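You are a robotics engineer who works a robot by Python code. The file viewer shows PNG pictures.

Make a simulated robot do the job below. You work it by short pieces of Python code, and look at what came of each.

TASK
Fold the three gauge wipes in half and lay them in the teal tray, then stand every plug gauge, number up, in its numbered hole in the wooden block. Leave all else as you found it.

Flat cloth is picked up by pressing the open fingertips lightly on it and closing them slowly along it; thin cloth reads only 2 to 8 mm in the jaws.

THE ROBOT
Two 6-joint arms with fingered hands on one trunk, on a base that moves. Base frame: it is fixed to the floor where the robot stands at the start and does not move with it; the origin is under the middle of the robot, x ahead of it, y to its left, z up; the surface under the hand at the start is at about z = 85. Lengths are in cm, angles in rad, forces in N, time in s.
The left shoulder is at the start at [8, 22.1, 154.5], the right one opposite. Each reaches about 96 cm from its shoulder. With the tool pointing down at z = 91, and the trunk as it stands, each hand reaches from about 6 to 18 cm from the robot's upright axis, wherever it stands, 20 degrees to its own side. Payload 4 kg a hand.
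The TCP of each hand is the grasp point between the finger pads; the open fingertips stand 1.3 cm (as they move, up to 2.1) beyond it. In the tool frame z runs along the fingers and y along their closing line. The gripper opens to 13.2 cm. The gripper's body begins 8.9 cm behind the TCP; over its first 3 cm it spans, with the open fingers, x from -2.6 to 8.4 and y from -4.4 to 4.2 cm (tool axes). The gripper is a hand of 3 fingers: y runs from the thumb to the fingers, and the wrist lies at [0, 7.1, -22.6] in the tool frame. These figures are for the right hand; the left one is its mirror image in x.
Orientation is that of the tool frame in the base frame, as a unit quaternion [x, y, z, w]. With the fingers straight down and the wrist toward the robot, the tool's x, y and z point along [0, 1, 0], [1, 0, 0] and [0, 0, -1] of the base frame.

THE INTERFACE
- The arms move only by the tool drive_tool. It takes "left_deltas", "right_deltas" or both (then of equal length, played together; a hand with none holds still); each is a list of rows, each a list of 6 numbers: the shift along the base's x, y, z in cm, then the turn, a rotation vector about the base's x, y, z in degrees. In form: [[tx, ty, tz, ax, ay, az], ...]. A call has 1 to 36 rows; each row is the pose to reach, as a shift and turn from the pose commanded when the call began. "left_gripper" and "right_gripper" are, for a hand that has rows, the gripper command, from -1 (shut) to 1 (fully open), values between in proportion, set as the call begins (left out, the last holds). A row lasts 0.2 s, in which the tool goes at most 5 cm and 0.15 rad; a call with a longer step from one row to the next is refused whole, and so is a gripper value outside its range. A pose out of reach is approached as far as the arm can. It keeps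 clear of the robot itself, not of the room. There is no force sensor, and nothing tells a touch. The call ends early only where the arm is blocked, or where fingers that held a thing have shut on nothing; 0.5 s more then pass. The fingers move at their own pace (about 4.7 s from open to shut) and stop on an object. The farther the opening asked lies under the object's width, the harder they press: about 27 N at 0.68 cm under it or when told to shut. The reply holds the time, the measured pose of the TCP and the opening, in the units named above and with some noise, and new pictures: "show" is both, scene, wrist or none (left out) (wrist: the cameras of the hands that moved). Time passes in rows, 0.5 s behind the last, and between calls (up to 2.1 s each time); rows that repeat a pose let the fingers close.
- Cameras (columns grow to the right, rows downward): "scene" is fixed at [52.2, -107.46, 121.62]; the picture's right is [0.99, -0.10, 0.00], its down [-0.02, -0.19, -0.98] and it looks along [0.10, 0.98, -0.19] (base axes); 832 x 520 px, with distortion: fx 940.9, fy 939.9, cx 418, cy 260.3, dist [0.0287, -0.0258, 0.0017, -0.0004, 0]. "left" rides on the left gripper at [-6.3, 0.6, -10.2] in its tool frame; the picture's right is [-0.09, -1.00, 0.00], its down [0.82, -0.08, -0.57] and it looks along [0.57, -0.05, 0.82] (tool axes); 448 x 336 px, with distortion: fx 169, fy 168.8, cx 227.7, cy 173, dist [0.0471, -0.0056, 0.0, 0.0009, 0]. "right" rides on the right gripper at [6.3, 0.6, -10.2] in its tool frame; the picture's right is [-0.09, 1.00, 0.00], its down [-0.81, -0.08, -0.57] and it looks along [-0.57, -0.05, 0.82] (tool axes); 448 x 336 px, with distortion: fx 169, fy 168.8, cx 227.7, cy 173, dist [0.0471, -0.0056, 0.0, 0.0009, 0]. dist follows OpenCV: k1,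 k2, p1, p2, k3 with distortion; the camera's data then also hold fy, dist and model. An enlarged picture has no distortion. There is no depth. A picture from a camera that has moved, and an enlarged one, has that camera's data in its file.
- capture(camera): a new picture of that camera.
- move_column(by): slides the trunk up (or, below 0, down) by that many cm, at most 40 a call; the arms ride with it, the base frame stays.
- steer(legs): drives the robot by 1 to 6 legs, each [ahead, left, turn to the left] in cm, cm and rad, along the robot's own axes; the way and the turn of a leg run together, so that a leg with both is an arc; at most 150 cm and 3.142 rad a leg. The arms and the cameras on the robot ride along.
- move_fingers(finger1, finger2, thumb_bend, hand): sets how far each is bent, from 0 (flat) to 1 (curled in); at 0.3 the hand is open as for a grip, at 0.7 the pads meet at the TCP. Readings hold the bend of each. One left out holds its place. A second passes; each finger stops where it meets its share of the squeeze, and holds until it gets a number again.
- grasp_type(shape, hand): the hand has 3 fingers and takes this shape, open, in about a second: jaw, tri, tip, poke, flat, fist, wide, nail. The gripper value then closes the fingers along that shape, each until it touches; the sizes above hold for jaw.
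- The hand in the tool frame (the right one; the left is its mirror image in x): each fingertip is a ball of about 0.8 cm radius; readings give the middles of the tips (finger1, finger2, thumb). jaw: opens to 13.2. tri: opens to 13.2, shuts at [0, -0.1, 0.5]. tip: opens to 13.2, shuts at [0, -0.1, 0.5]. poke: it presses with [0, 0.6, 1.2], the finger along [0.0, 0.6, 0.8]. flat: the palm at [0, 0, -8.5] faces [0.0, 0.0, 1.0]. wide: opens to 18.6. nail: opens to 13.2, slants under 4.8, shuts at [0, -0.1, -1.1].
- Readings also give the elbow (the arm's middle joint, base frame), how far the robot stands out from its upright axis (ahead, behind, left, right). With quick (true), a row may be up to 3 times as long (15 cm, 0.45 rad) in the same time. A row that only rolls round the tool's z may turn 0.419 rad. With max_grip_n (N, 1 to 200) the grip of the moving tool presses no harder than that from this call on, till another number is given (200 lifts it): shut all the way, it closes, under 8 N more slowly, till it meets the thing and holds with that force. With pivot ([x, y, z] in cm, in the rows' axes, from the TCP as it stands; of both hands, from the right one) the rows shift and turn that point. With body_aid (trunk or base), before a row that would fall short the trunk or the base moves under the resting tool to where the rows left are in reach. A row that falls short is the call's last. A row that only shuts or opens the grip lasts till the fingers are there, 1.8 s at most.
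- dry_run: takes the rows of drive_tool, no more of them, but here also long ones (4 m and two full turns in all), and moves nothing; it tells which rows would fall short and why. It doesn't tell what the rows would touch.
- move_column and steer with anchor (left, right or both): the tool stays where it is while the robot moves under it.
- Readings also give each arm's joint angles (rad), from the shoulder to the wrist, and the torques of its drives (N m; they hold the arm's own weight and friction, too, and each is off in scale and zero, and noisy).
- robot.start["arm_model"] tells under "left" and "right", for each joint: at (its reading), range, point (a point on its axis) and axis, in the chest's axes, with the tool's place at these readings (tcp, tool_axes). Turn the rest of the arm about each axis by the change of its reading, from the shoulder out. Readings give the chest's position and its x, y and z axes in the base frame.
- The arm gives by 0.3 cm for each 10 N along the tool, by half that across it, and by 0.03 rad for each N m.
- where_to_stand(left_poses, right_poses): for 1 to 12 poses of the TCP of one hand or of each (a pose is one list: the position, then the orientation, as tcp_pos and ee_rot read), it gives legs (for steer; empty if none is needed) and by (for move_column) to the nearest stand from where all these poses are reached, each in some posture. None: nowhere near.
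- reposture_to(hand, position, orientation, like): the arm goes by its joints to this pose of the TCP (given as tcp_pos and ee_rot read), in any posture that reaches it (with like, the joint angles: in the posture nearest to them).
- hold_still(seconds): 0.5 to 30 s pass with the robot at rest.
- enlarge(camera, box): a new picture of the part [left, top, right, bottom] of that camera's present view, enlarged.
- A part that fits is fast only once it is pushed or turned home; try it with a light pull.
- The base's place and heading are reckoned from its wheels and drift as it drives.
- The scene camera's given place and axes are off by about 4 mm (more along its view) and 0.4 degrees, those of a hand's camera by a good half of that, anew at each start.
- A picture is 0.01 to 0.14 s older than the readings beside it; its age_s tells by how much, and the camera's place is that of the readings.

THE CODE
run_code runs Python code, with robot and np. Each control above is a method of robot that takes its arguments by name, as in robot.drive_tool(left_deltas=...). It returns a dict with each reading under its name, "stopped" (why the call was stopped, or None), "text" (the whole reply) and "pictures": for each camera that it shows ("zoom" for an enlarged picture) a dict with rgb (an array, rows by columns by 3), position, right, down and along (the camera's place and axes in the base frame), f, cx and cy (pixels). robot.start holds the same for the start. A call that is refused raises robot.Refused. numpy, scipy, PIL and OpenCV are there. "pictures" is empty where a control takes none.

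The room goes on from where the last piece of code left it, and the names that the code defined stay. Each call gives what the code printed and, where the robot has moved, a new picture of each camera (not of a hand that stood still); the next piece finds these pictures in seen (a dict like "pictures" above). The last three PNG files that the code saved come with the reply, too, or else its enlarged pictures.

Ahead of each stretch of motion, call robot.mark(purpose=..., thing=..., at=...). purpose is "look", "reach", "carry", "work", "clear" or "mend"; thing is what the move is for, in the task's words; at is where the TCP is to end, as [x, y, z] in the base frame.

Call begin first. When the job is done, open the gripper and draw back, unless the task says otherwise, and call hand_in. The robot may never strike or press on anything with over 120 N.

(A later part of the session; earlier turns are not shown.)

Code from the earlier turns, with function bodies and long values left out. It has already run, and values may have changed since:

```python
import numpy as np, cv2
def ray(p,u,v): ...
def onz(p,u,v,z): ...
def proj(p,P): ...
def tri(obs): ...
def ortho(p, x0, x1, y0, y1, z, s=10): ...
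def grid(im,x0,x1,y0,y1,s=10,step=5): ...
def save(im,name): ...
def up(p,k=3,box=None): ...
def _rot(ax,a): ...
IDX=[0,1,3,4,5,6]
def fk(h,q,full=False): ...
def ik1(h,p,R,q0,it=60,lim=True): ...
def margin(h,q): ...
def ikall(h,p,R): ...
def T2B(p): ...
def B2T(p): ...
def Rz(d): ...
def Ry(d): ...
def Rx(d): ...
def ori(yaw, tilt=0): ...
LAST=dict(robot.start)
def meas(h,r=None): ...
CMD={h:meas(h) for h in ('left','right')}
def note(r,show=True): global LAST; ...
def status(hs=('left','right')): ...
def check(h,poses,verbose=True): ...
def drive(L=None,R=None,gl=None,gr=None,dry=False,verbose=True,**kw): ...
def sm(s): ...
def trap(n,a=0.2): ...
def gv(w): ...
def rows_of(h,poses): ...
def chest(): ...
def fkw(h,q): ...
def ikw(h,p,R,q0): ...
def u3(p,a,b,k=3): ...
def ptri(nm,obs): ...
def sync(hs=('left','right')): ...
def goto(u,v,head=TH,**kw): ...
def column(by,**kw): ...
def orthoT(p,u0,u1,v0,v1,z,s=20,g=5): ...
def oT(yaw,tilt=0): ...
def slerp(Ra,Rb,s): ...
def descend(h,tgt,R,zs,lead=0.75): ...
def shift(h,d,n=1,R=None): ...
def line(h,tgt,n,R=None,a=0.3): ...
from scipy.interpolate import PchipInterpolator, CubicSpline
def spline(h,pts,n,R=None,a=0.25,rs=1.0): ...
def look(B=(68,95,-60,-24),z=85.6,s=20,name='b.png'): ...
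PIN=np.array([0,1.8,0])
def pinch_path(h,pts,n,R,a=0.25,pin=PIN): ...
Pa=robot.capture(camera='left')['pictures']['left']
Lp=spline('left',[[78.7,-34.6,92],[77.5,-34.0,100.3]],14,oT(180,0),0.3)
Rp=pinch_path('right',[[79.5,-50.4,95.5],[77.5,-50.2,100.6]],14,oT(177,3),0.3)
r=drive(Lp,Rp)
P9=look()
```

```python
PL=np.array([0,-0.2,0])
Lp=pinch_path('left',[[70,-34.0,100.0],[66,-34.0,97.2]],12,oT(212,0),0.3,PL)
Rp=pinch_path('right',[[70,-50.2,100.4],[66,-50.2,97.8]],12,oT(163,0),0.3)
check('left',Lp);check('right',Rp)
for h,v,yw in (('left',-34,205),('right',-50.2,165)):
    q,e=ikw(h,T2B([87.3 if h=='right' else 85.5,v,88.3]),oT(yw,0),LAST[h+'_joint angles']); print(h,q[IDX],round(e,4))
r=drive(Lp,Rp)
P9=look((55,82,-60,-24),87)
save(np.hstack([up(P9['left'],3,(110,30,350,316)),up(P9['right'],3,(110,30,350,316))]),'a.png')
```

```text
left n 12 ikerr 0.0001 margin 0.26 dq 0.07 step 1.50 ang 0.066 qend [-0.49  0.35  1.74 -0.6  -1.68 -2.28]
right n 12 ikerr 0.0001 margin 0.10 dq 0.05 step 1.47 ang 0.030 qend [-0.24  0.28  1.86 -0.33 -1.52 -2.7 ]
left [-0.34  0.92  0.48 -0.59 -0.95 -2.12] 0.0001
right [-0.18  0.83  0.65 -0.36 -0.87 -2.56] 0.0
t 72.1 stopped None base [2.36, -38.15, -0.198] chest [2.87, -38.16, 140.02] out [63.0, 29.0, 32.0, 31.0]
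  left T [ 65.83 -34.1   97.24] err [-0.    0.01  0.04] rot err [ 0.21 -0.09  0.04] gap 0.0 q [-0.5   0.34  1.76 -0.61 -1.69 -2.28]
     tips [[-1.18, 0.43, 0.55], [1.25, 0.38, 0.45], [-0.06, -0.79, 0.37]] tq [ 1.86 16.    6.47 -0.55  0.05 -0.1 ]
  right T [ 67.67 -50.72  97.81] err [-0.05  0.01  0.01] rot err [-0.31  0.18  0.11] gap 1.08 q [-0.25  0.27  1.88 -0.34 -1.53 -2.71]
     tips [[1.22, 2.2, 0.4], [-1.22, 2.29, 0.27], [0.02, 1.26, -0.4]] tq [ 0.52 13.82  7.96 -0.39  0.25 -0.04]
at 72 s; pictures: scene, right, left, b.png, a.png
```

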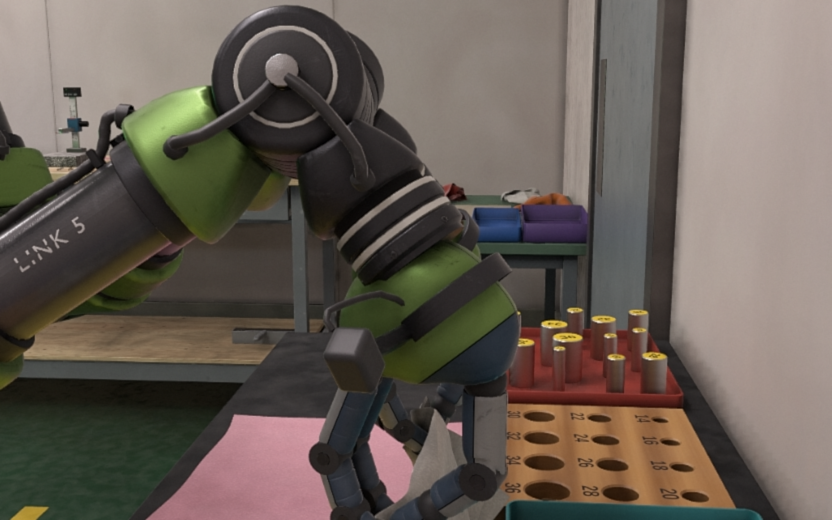

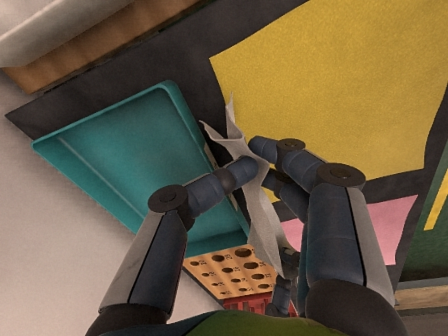

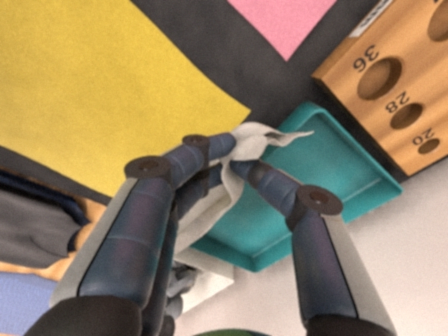

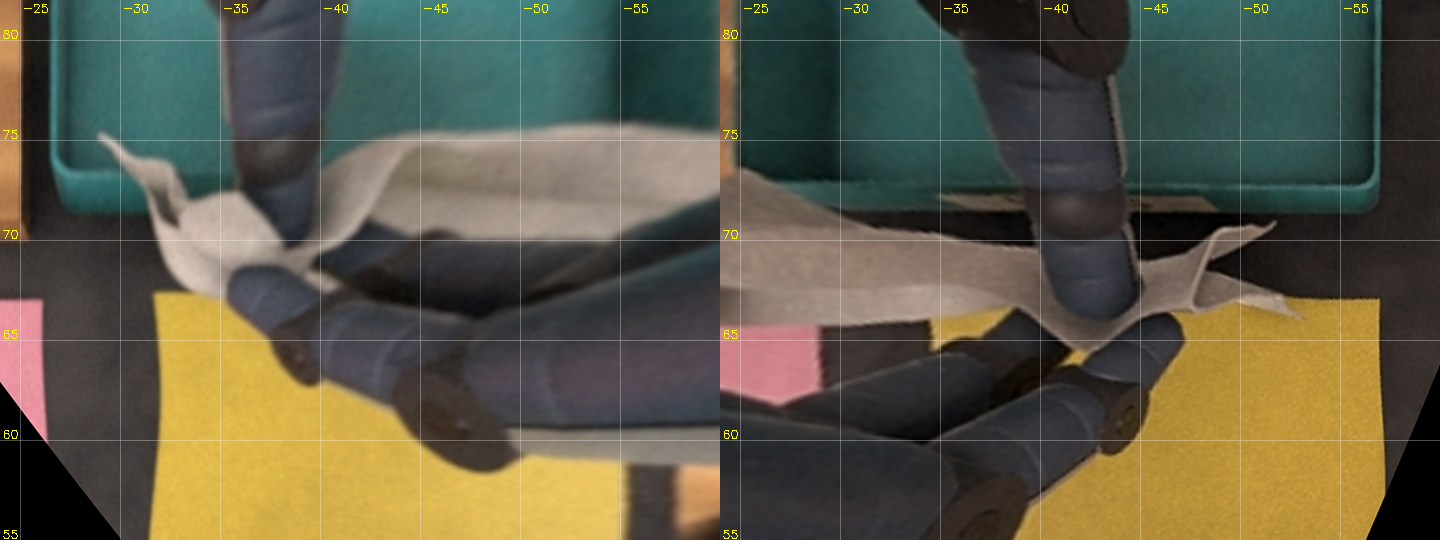

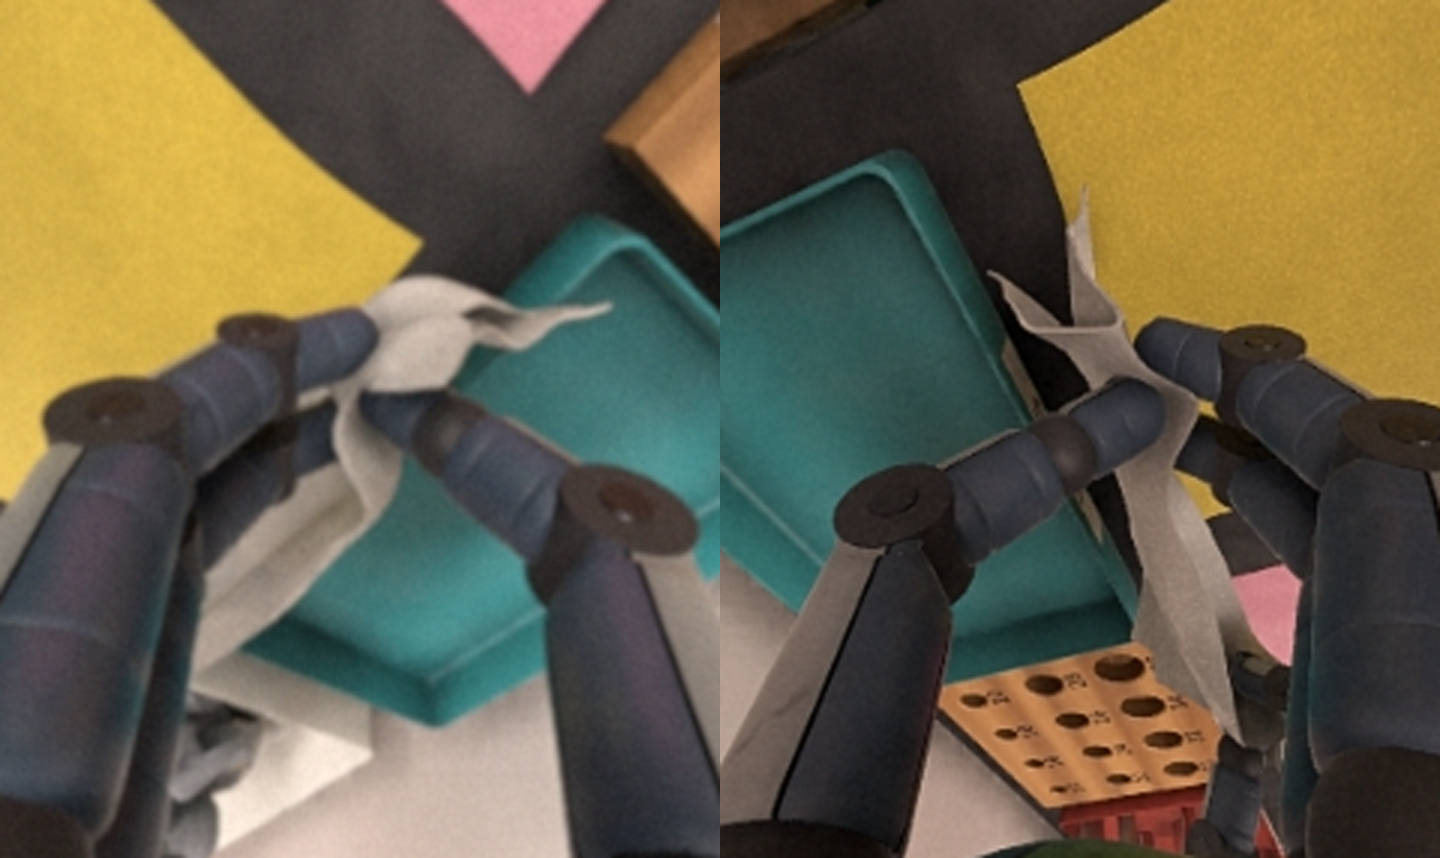

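```python
ptri('c1',[(P9['left'],313,131.7),(P9['right'],248.3,241.7)])
ptri('c2',[(P9['left'],313,131.7),(P9['right'],256.7,258.3)])
za=robot.enlarge(camera='right',box=[210,190,330,290])['pictures']['zoom']
zb=robot.enlarge(camera='left',box=[200,100,330,200])['pictures']['zoom']
zc=robot.enlarge(camera='scene',box=[340,380,560,520])['pictures']['zoom']
save(np.hstack([up(zb,1.6),up(za,1.6)]),'a.png');save(zc['rgb'],'b.png')
```

```text
c1 B [ 65.89 -42.22  89.96] T [ 72.66 -29.07  89.96] [0.59, 0.59]
c2 B [ 64.51 -41.91  92.91] T [ 71.24 -29.01  92.91] [0.16, 0.16]
at 72 s; pictures: a.png, b.png
```

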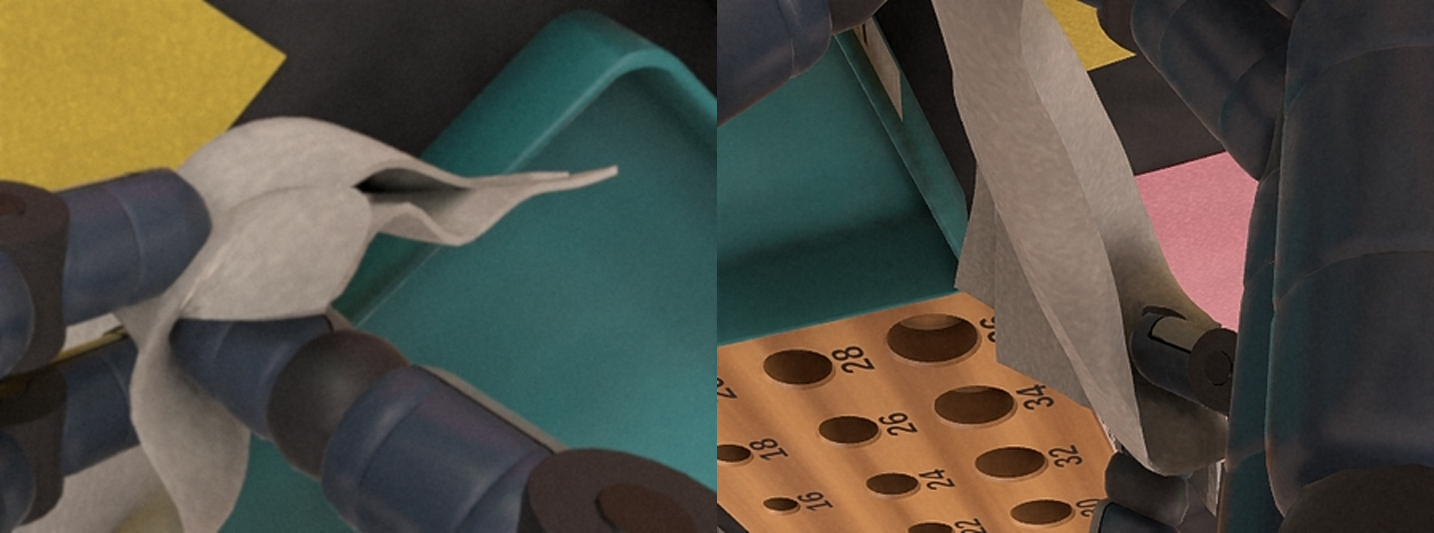

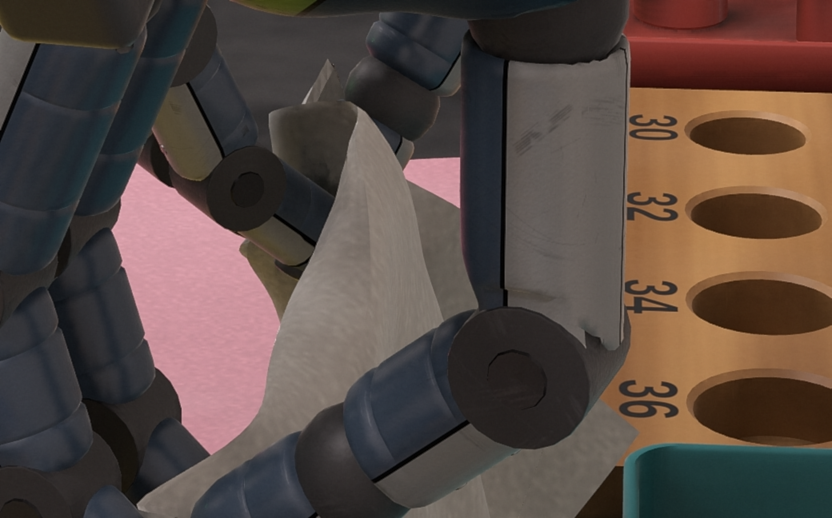

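```python
Lp=pinch_path('left',[[69,-33.8,99.3],[76,-33.4,100.0],[83.5,-33.4,100.0]],16,oT(190,8),0.3,PL)
Rp=pinch_path('right',[[68,-50.3,100.3],[76,-50.4,100.8],[86.5,-50.4,100.6]],16,oT(180.5,16),0.3)
r=drive(Lp,Rp,dry=True)
if 'every row is in reach' in r['text']:
    r=drive(Lp,Rp)
    P9=look((72,99,-60,-24),89.5)
    save(np.hstack([up(P9['left'],3,(110,30,350,316)),up(P9['right'],3,(110,30,350,316))]),'a.png')
```

```text
left n 16 ikerr 0.0001 margin 0.35 dq 0.05 step 1.67 ang 0.036 qend [-0.33  0.65  1.29 -0.39 -1.19 -2.62]
right n 16 ikerr 0.0001 margin 0.02 dq 0.06 step 2.09 ang 0.037 qend [-0.16  0.64  1.3  -0.14 -0.97 -2.98]
every row is in reach
left fingertips at the last pose, as now bent (base frame): [[75.2, -47.3, 99.4], [75.2, -49.7, 99.5], [76.4, -48.5, 99.7]]
right fingertips at the last pose, as now bent (base frame): [[75.0, -66.9, 100.2], [75.3, -64.5, 100.2], [75.9, -65.9, 101.2]]
t 75.9 stopped None base [2.36, -38.15, -0.198] chest [3.02, -38.18, 140.01] out [82.0, 29.0, 31.0, 30.0]
  left T [ 83.28 -33.45 100.  ] err [-0.03 -0.02  0.03] rot err [ 0.3  -0.02  0.3 ] gap 0.0 q [-0.34  0.64  1.32 -0.4  -1.22 -2.61]
     tips [[-1.18, 0.43, 0.55], [1.25, 0.38, 0.45], [-0.06, -0.79, 0.37]] tq [ 3.83 21.34  6.73 -0.74  0.2  -0.33]
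  right T [ 88.15 -50.35 101.09] err [-0.08  0.04 -0.01] rot err [-0.17  0.06  0.25] gap 1.08 q [-0.16  0.62  1.34 -0.14 -0.99 -2.99]
     tips [[1.22, 2.2, 0.4], [-1.22, 2.29, 0.27], [0.02, 1.26, -0.4]] tq [ 1.23 20.13  7.39 -0.6   0.87 -0.35]
at 77 s; pictures: scene, right, left, b.png, a.png
```

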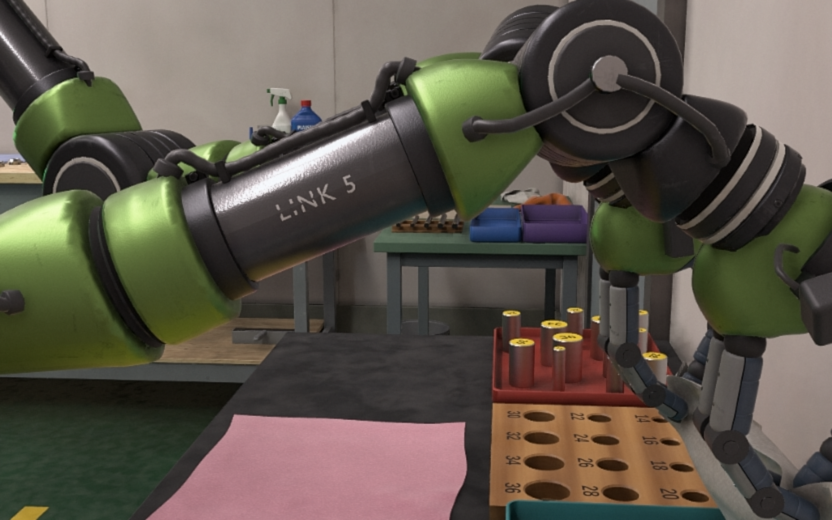

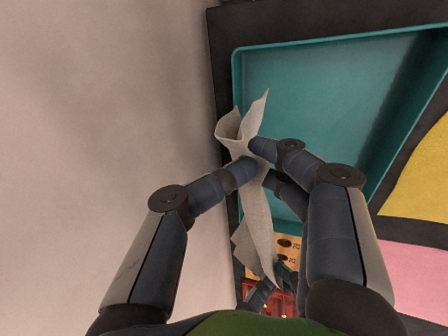

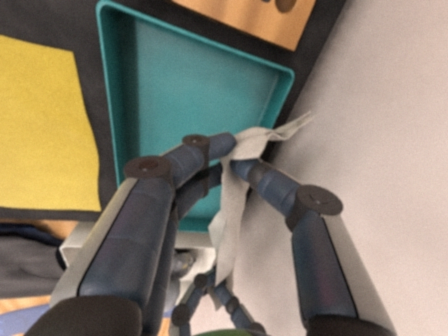

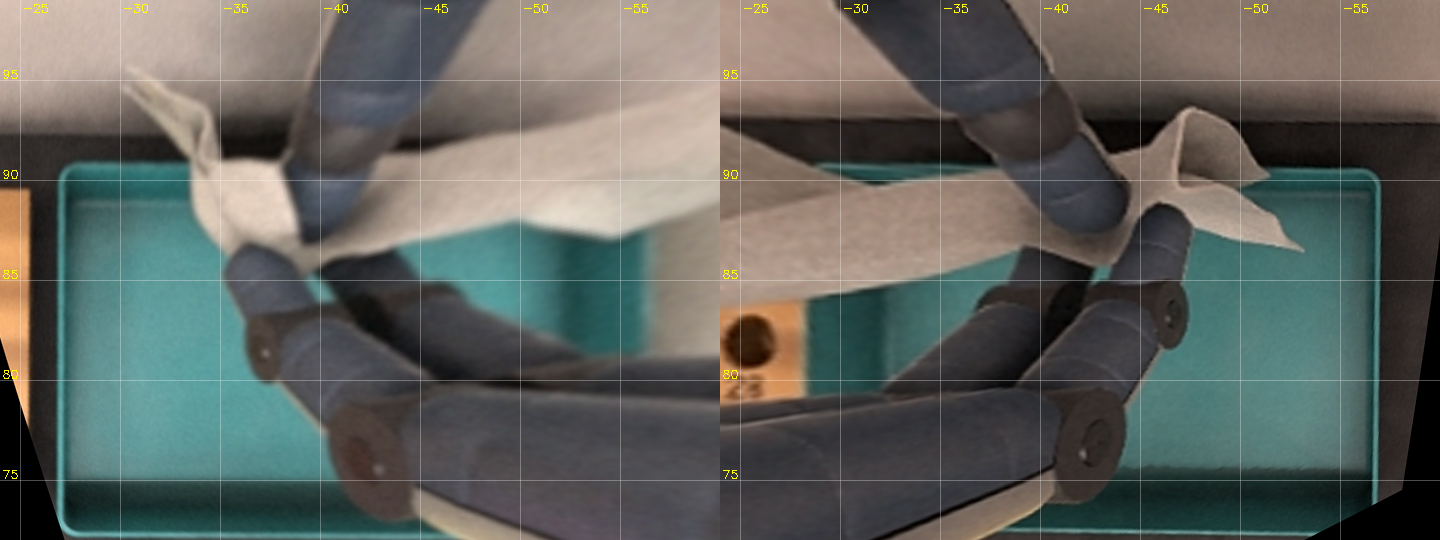

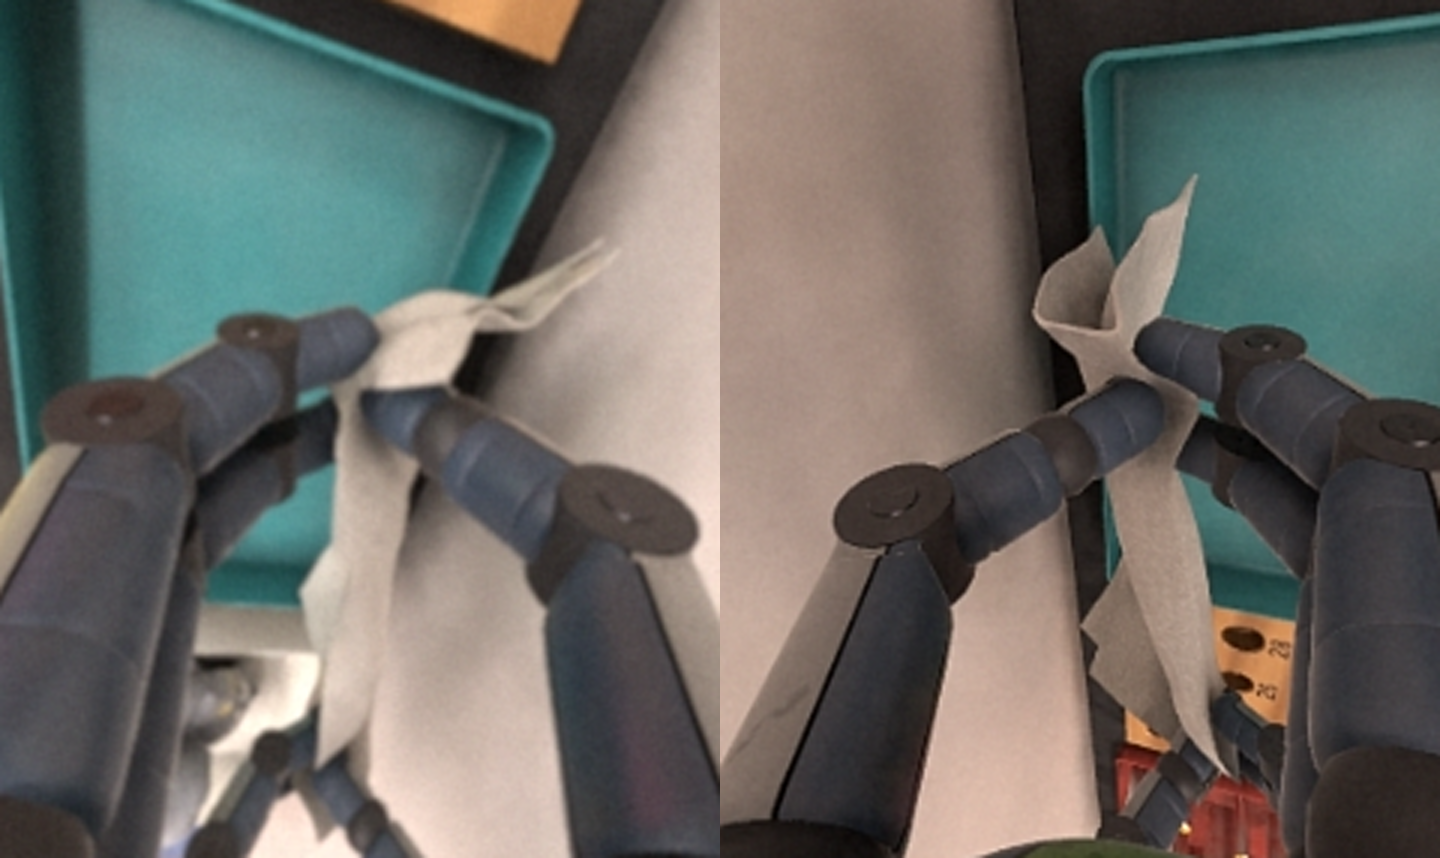

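```python
Lp=pinch_path('left',[[84.6,-35.4,100.3]],11,oT(198,14),0.3,PL)
Rp=pinch_path('right',[[92.0,-49.7,101.0]],11,oT(178,52),0.3)
r=drive(Lp,Rp,dry=True)
if 'every row is in reach' in r['text']:
    r=drive(Lp,Rp)
    P9=look((72,99,-60,-24),89.0)
    save(np.hstack([up(P9['left'],3,(110,30,350,316)),up(P9['right'],3,(150,10,390,296))]),'a.png')
```

```text
left n 11 ikerr 0.0001 margin 0.43 dq 0.03 step 0.30 ang 0.023 qend [-0.39  0.65  1.26 -0.55 -1.16 -2.38]
right n 11 ikerr 0.0001 margin 0.05 dq 0.17 step 0.68 ang 0.082 qend [-0.19  0.46  1.29 -0.93 -0.25 -2.21]
every row is in reach
left fingertips at the last pose, as now bent (base frame): [[75.8, -49.6, 99.6], [76.1, -52.0, 99.8], [77.1, -50.6, 100.1]]
right fingertips at the last pose, as now bent (base frame): [[80.8, -67.3, 100.5], [81.2, -64.9, 100.5], [81.0, -66.1, 101.8]]
t 79.6 stopped None base [2.36, -38.15, -0.198] chest [2.99, -38.19, 140.01] out [84.0, 29.0, 31.0, 30.0]
  left T [ 84.36 -35.45 100.25] err [-0.05  0.01 -0.  ] rot err [-0.08  0.3  -0.05] gap 0.0 q [-0.39  0.64  1.29 -0.55 -1.17 -2.39]
     tips [[-1.18, 0.43, 0.55], [1.25, 0.38, 0.45], [-0.06, -0.79, 0.37]] tq [ 1.74 21.06  6.76 -0.31  0.42 -0.13]
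  right T [ 93.08 -49.74 102.38] err [-0.03  0.02 -0.04] rot err [0.04 0.12 0.05] gap 1.08 q [-0.19  0.45  1.32 -0.89 -0.26 -2.24]
     tips [[1.22, 2.2, 0.4], [-1.22, 2.29, 0.27], [0.01, 1.31, -0.54]] tq [ 0.62 17.91  8.18 -0.16  0.51 -0.01]
at 80 s; pictures: scene, right, left, b.png, a.png
```

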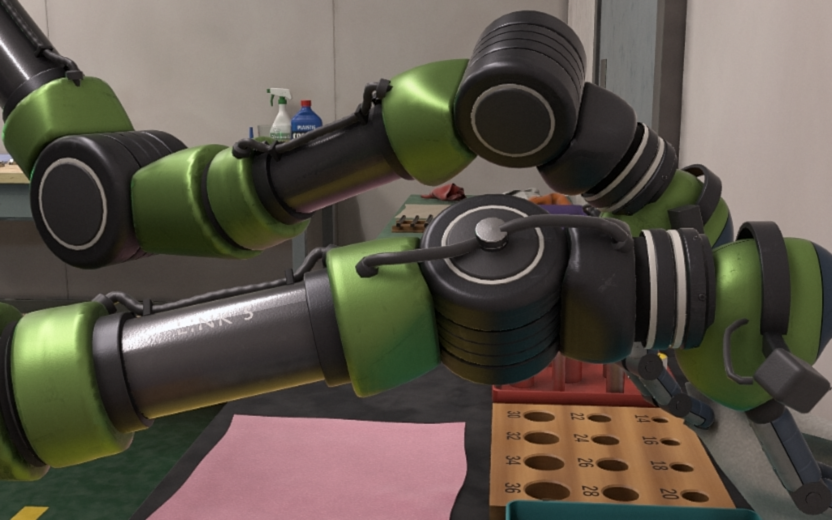

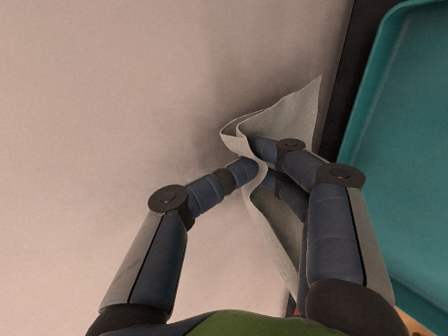

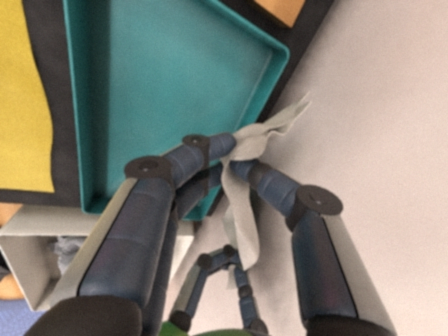

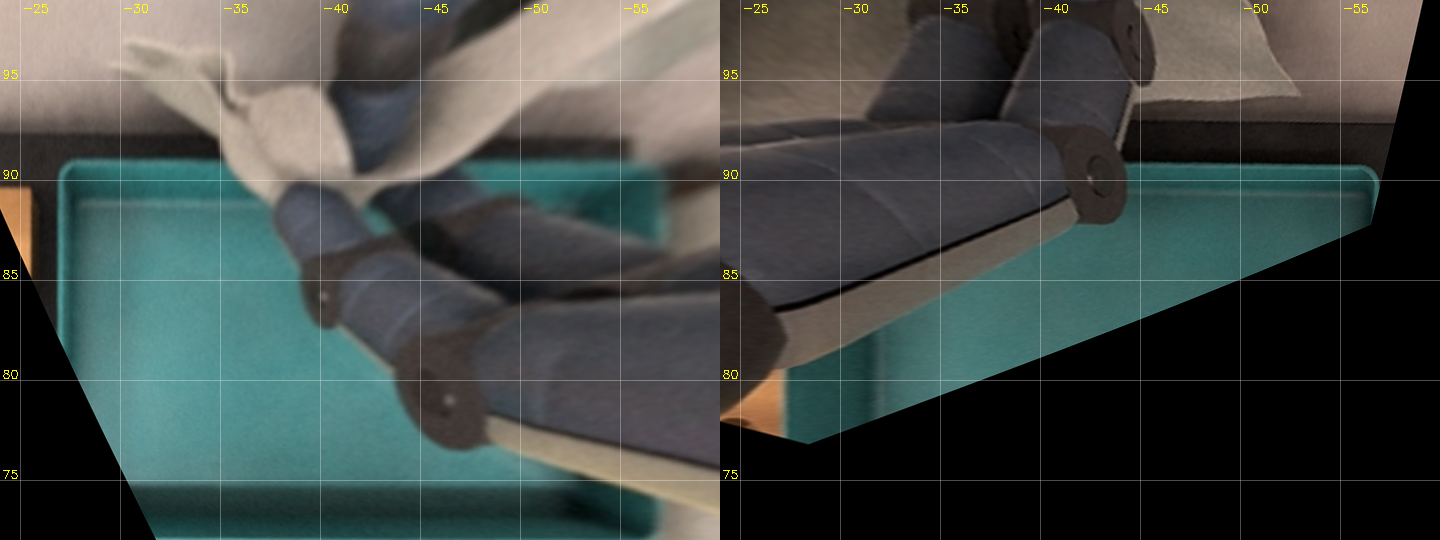

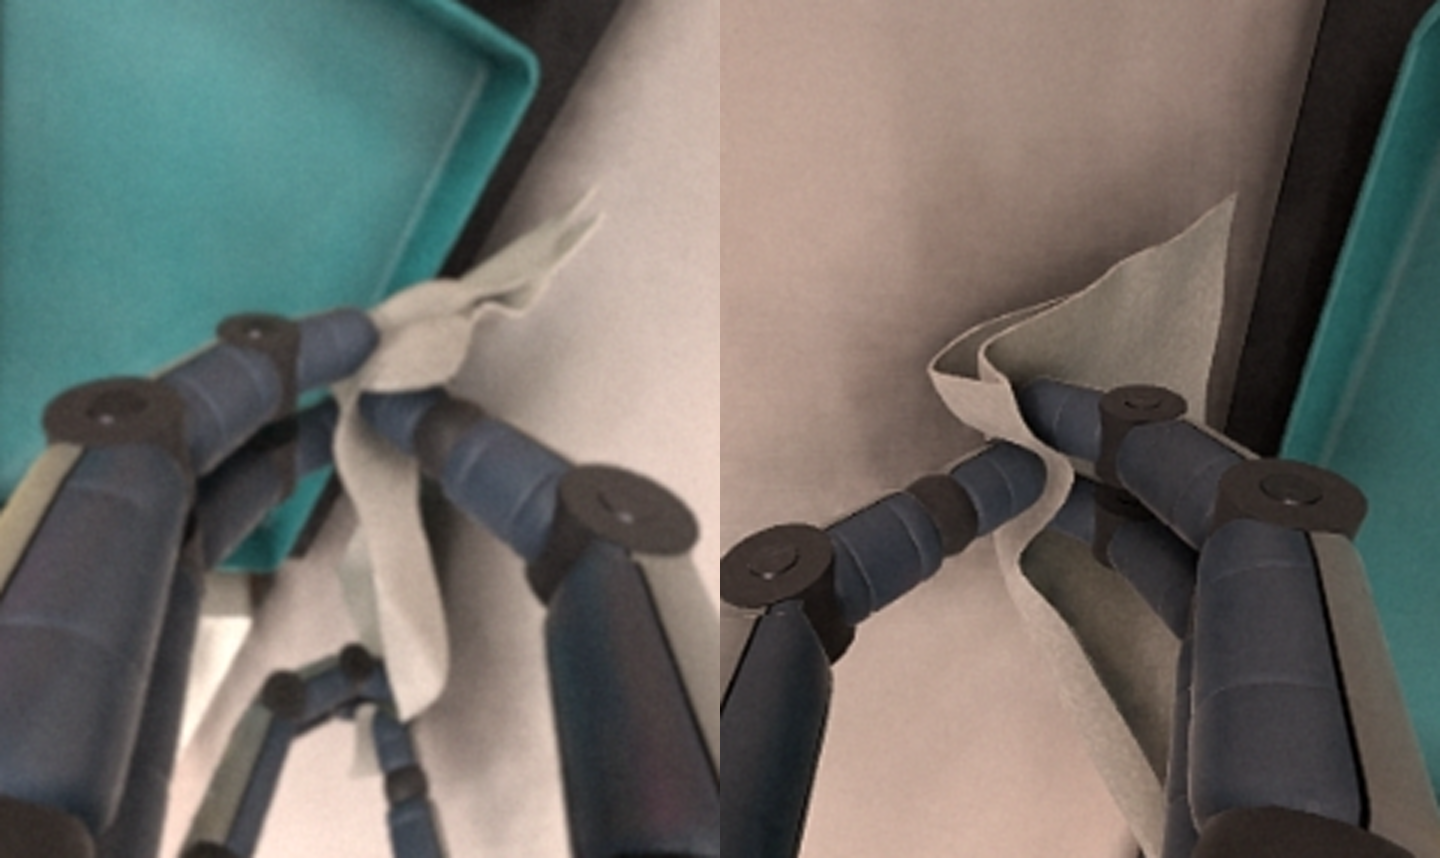

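```python
def keypath(h,keys,n,pin,a=0.2,d=None):
    # keys: (u,v,z,yaw,tilt), first = present
    K=np.array(keys,float)
    if d is None:
        d=np.r_[0,np.cumsum(np.linalg.norm(np.diff(K[:,:3],axis=0),axis=1))]; d/=d[-1]
    f=PchipInterpolator(d,K,axis=0); out=[]
    for s in trap(n,a):
        k=f(min(s,1)); Rr=oT(k[3],k[4]); out.append((T2B(k[:3])-Rr@pin,Rr))
    return out,d
Rp,d=keypath('right',[(92,-49.7,101,178,52),(91.7,-49.7,96.6,178,49),(88.5,-49.9,94.4,178,39),(85,-50.2,92.2,177,27),(81.5,-50.4,90.2,177,15),(77.4,-50.4,88.3,177,4)],24,PIN)
Lp,_=keypath('left',[(84.6,-35.4,100.3,198,14),(84.6,-35.2,96.3,198,14),(83.6,-34.5,94,197,12),(82.2,-34.3,91.8,196,9),(80.6,-34.1,89.8,195,6),(78.7,-34.0,88.1,194,3)],24,PL,d=d)
print([round(float(np.linalg.norm(a[0]+a[1]@PL-b[0]-b[1]@PIN)),1) for a,b in zip(Lp,Rp)])
r=drive(Lp,Rp,dry=True)
if 'every row is in reach' in r['text']:
    r=drive(Lp,Rp)
    P9=look()
    save(np.hstack([up(P9['left'],3,(130,30,370,316)),up(P9['right'],3,(80,30,320,316))]),'a.png')
```

```text
[16.1, 16.1, 16.1, 16.1, 16.1, 16.1, 16.2, 16.2, 16.2, 16.2, 16.1, 16.1, 16.1, 16.2, 16.2, 16.3, 16.3, 16.3, 16.4, 16.4, 16.4, 16.4, 16.4, 16.5]
left n 24 ikerr 0.0001 margin 0.57 dq 0.03 step 0.93 ang 0.015 qend [-0.37  0.53  1.17 -0.45 -1.09 -2.43]
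right n 24 ikerr 0.0001 margin 0.12 dq 0.19 step 1.23 ang 0.058 qend [-0.18  0.45  1.31 -0.18 -1.01 -2.89]
every row is in reach
left fingertips at the last pose, as now bent (base frame): [[70.2, -47.0, 87.6], [70.4, -49.4, 87.6], [71.5, -48.1, 87.8]]
right fingertips at the last pose, as now bent (base frame): [[65.9, -65.1, 87.9], [66.3, -62.8, 88.0], [67.0, -64.2, 88.9]]
t 85.2 stopped None base [2.36, -38.15, -0.198] chest [2.97, -38.18, 140.01] out [74.0, 29.0, 31.0, 30.0]
  left T [ 78.51 -34.08  88.13] err [ 0.   -0.03  0.04] rot err [-0.07 -0.09  0.17] gap 0.0 q [-0.37  0.52  1.2  -0.45 -1.1  -2.43]
     tips [[-1.18, 0.43, 0.55], [1.25, 0.38, 0.45], [-0.06, -0.79, 0.37]] tq [ 1.63 19.6   7.2  -0.3   0.25 -0.16]
  right T [ 79.21 -50.57  88.5 ] err [ 0.01 -0.08  0.07] rot err [ 0.11 -0.05  0.12] gap 1.08 q [-0.17  0.43  1.34 -0.17 -1.02 -2.89]
     tips [[1.22, 2.2, 0.4], [-1.22, 2.29, 0.27], [0.01, 1.31, -0.54]] tq [-0.76 16.72  8.47 -0.22  0.5   0.01]
at 85 s; pictures: scene, right, left, b.png, a.png
```

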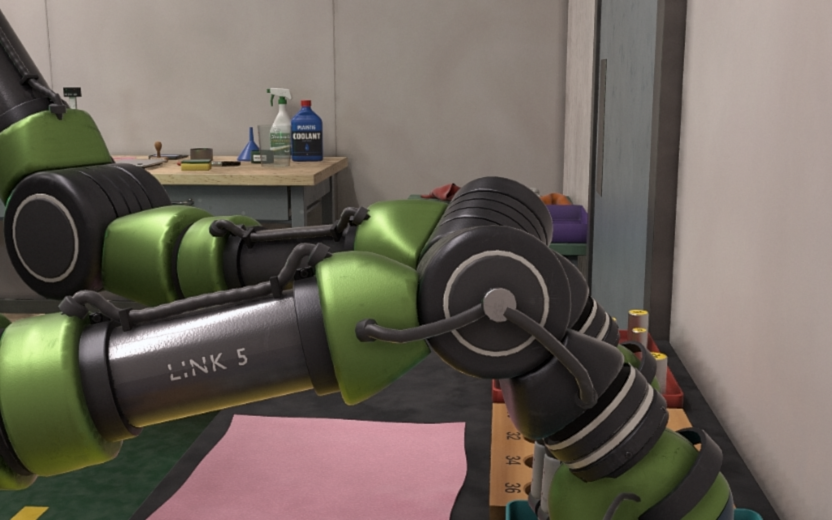

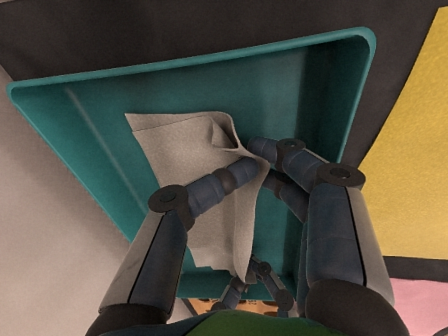

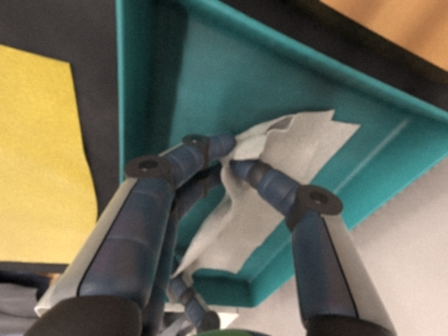

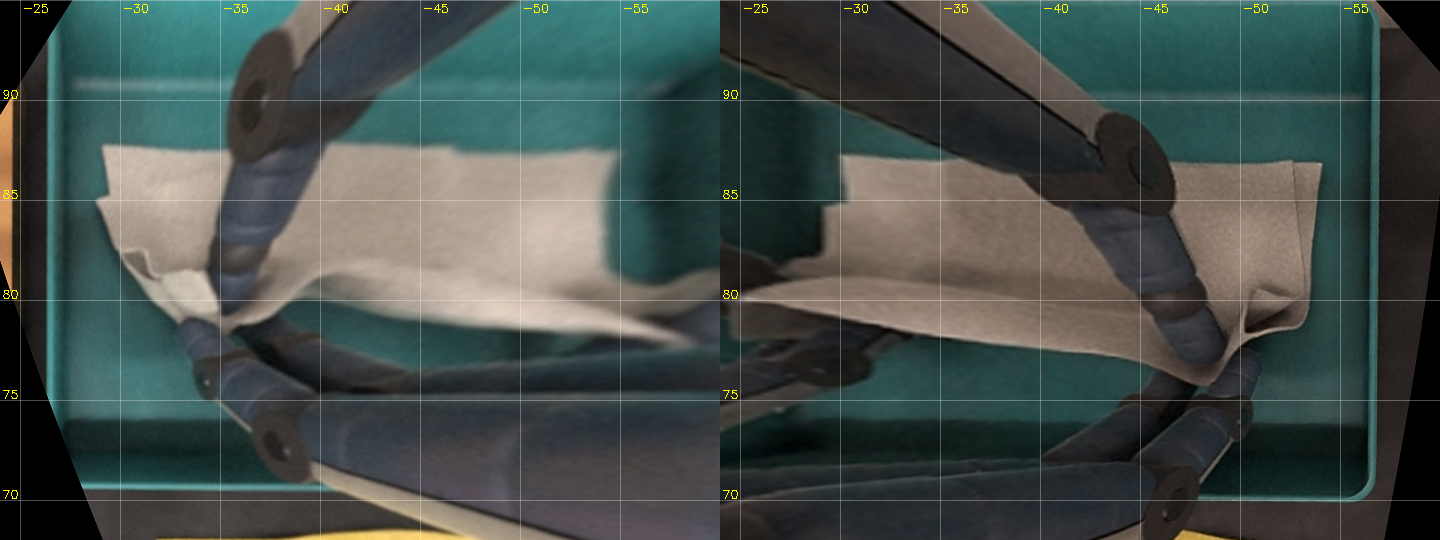

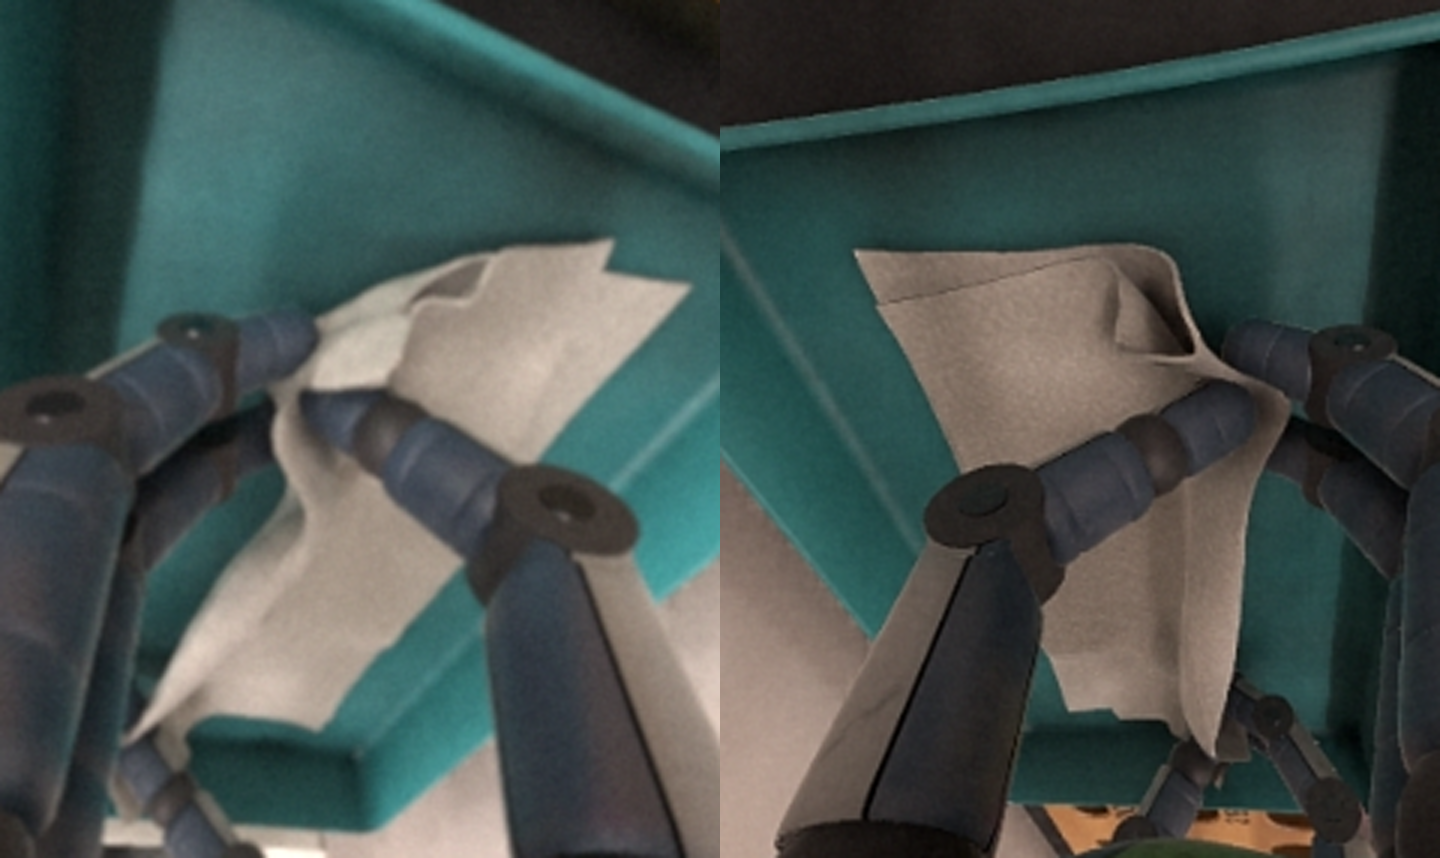

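```python
robot.mark(purpose='clear',thing='white gauge wipe',at=T2B([78,-42,88.3]).tolist())
Lp=shift('left',[-0.3,0,0],5);Rp=shift('right',[-0.9,0,-0.2],5)
r=drive(Lp,Rp,gl=gv(3.4),gr=gv(3.4))
P9=look()
save(np.hstack([up(P9['left'],3,(130,30,370,316)),up(P9['right'],3,(80,30,320,316))]),'a.png')
```

```text
t 87.0 stopped None base [2.36, -38.15, -0.198] chest [2.96, -38.18, 140.01] out [75.0, 29.0, 31.0, 30.0]
  left T [ 78.22 -34.03  88.1 ] err [0.02 0.01 0.01] rot err [-0.13 -0.18  0.17] gap 3.47 q [-0.37  0.51  1.21 -0.45 -1.11 -2.43]
     tips [[-1.17, 2.47, 0.58], [1.14, 2.52, 0.45], [-0.02, -2.63, 0.42]] tq [ 1.2  19.    6.99 -0.27  0.28 -0.15]
  right T [ 78.29 -50.48  88.27] err [-0.    0.01  0.04] rot err [ 0.11 -0.05  0.12] gap 3.43 q [-0.18  0.41  1.37 -0.17 -1.03 -2.89]
     tips [[1.19, 2.47, 0.5], [-1.16, 2.5, 0.53], [-0.02, -2.65, 0.4]] tq [ 0.87 15.99  7.45 -0.14  0.44 -0.04]
at 87 s; pictures: scene, right, left, b.png, a.png
```

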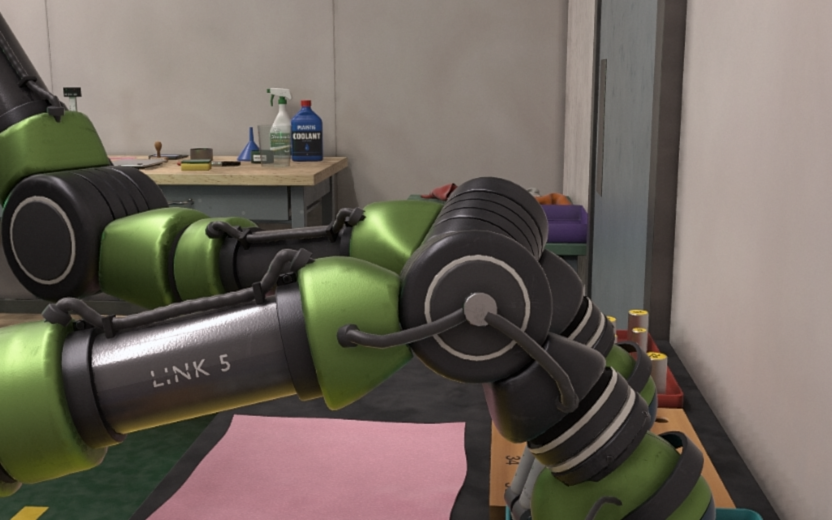

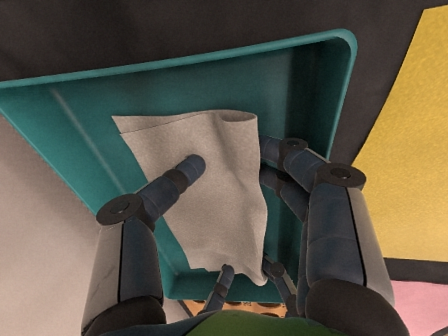

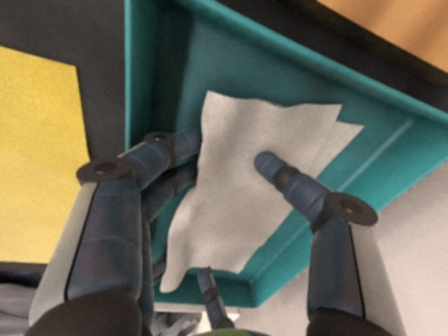

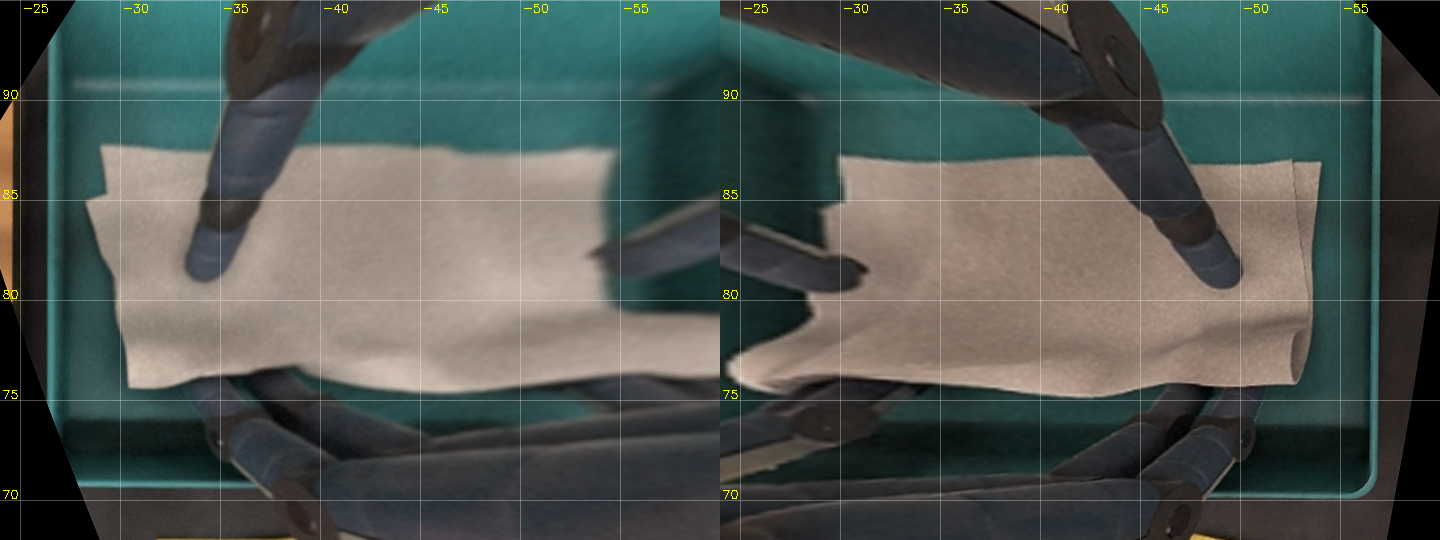

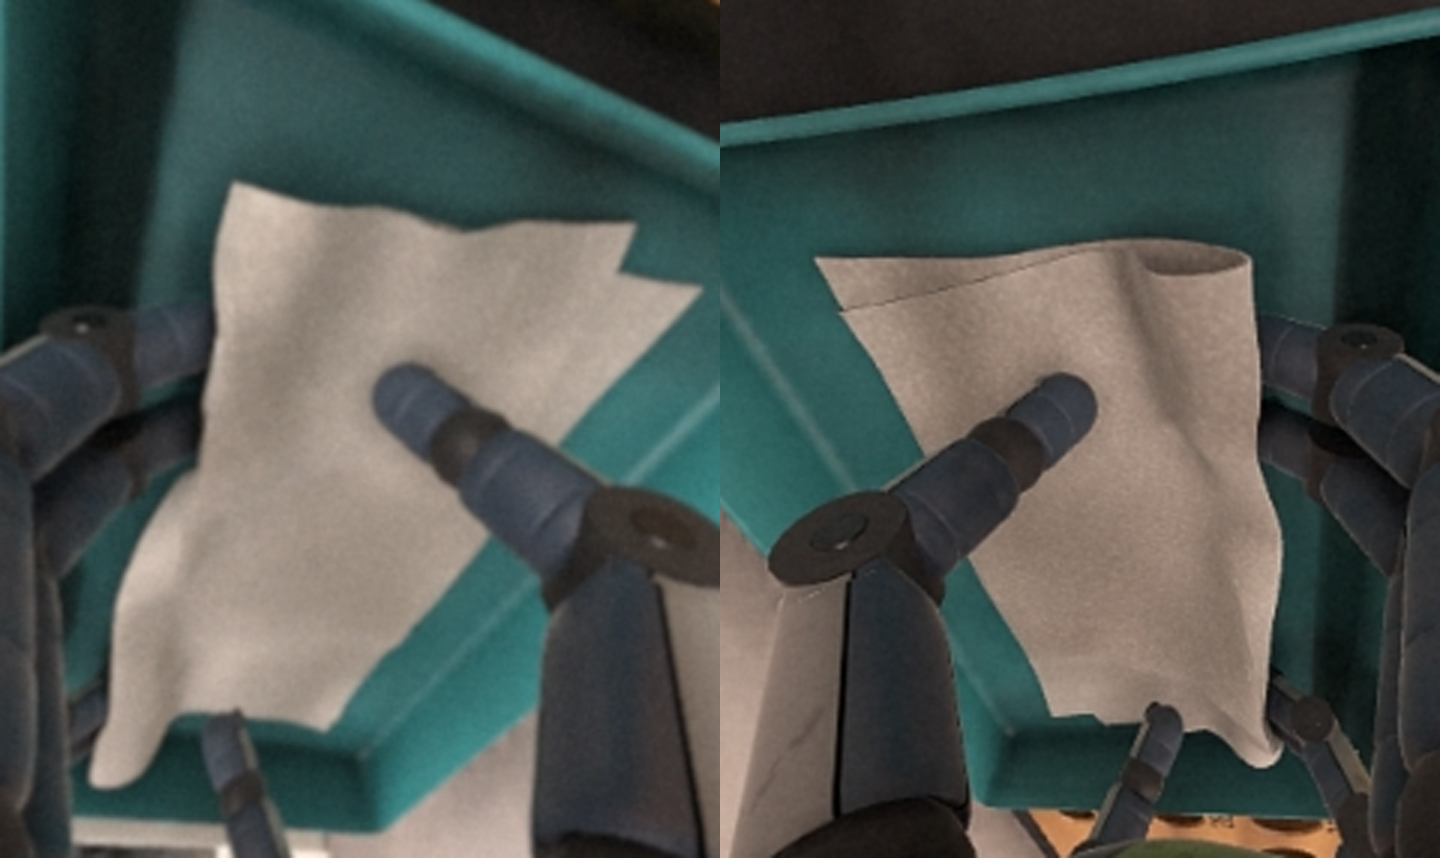

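```python
a=B2T(CMD['left'][0]);b=B2T(CMD['right'][0])
Lp=spline('left',[a+[-1.2,0,1.8],a+[-4,0,4.5],[66,-35.2,95.5],[57,-35.8,94.5]],20,oT(180,0),0.35)
Rp=spline('right',[b+[-1.2,0,1.7],b+[-4,0,4.4],[66,-52,95.5],[57,-52.8,94.5]],20,oT(180,0),0.35)
r=drive(Lp,Rp,dry=True)
robot.mark(purpose='clear',thing='white gauge wipe',at=T2B([72,-42.5,93]).tolist())
if 'every row is in reach' in r['text']:
    r=drive(Lp[:9],Rp[:9],verbose=False)
    Pw=look(name='c.png')
    robot.mark(purpose='reach',thing='yellow gauge wipe',at=T2B([55.3,-44.3,86.4]).tolist())
    r=drive(Lp[9:],Rp[9:],gl=gv(6.5),gr=gv(6.5))
    P9=look((38,74,-62,-26),85.1)
```

```text
left n 20 ikerr 0.0001 margin 0.32 dq 0.08 step 1.92 ang 0.029 qend [-0.57  0.09  2.02 -0.36 -1.49 -2.65]
right n 20 ikerr 0.0001 margin 0.02 dq 0.07 step 1.93 ang 0.010 qend [-0.2  -0.05  2.17 -0.12 -1.43 -2.98]
every row is in reach
left fingertips at the last pose, as now bent (base frame): [[47.0, -44.2, 94.0], [46.5, -46.6, 94.0], [51.8, -46.3, 94.1]]
right fingertips at the last pose, as now bent (base frame): [[43.4, -63.3, 94.0], [43.8, -60.9, 94.0], [48.6, -63.1, 94.2]]
t 92.0 stopped None base [2.36, -38.15, -0.198] chest [2.75, -38.14, 140.02] out [55.0, 29.0, 32.0, 31.0]
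  left T [ 57.   -35.77  94.57] err [0.   0.03 0.07] rot err [-0.1   0.23  0.3 ] gap 6.42 q [-0.57  0.08  2.03 -0.36 -1.5  -2.65]
     tips [[-1.12, 3.99, 0.48], [1.1, 3.96, 0.56], [0.01, -4.15, 0.41]] tq [ 2.14 10.07  6.99 -0.13  0.24 -0.11]
  right T [ 56.98 -52.78  94.62] err [-0.02  0.02  0.12] rot err [ 0.03 -0.32 -0.02] gap 6.44 q [-0.2  -0.06  2.18 -0.13 -1.43 -2.98]
     tips [[1.24, 4.02, 0.55], [-1.2, 4.06, 0.49], [0.02, -4.14, 0.39]] tq [-0.23  7.08  7.1  -0.1   0.6  -0.1 ]
at 92 s; pictures: scene, right, left, c.png, b.png
```

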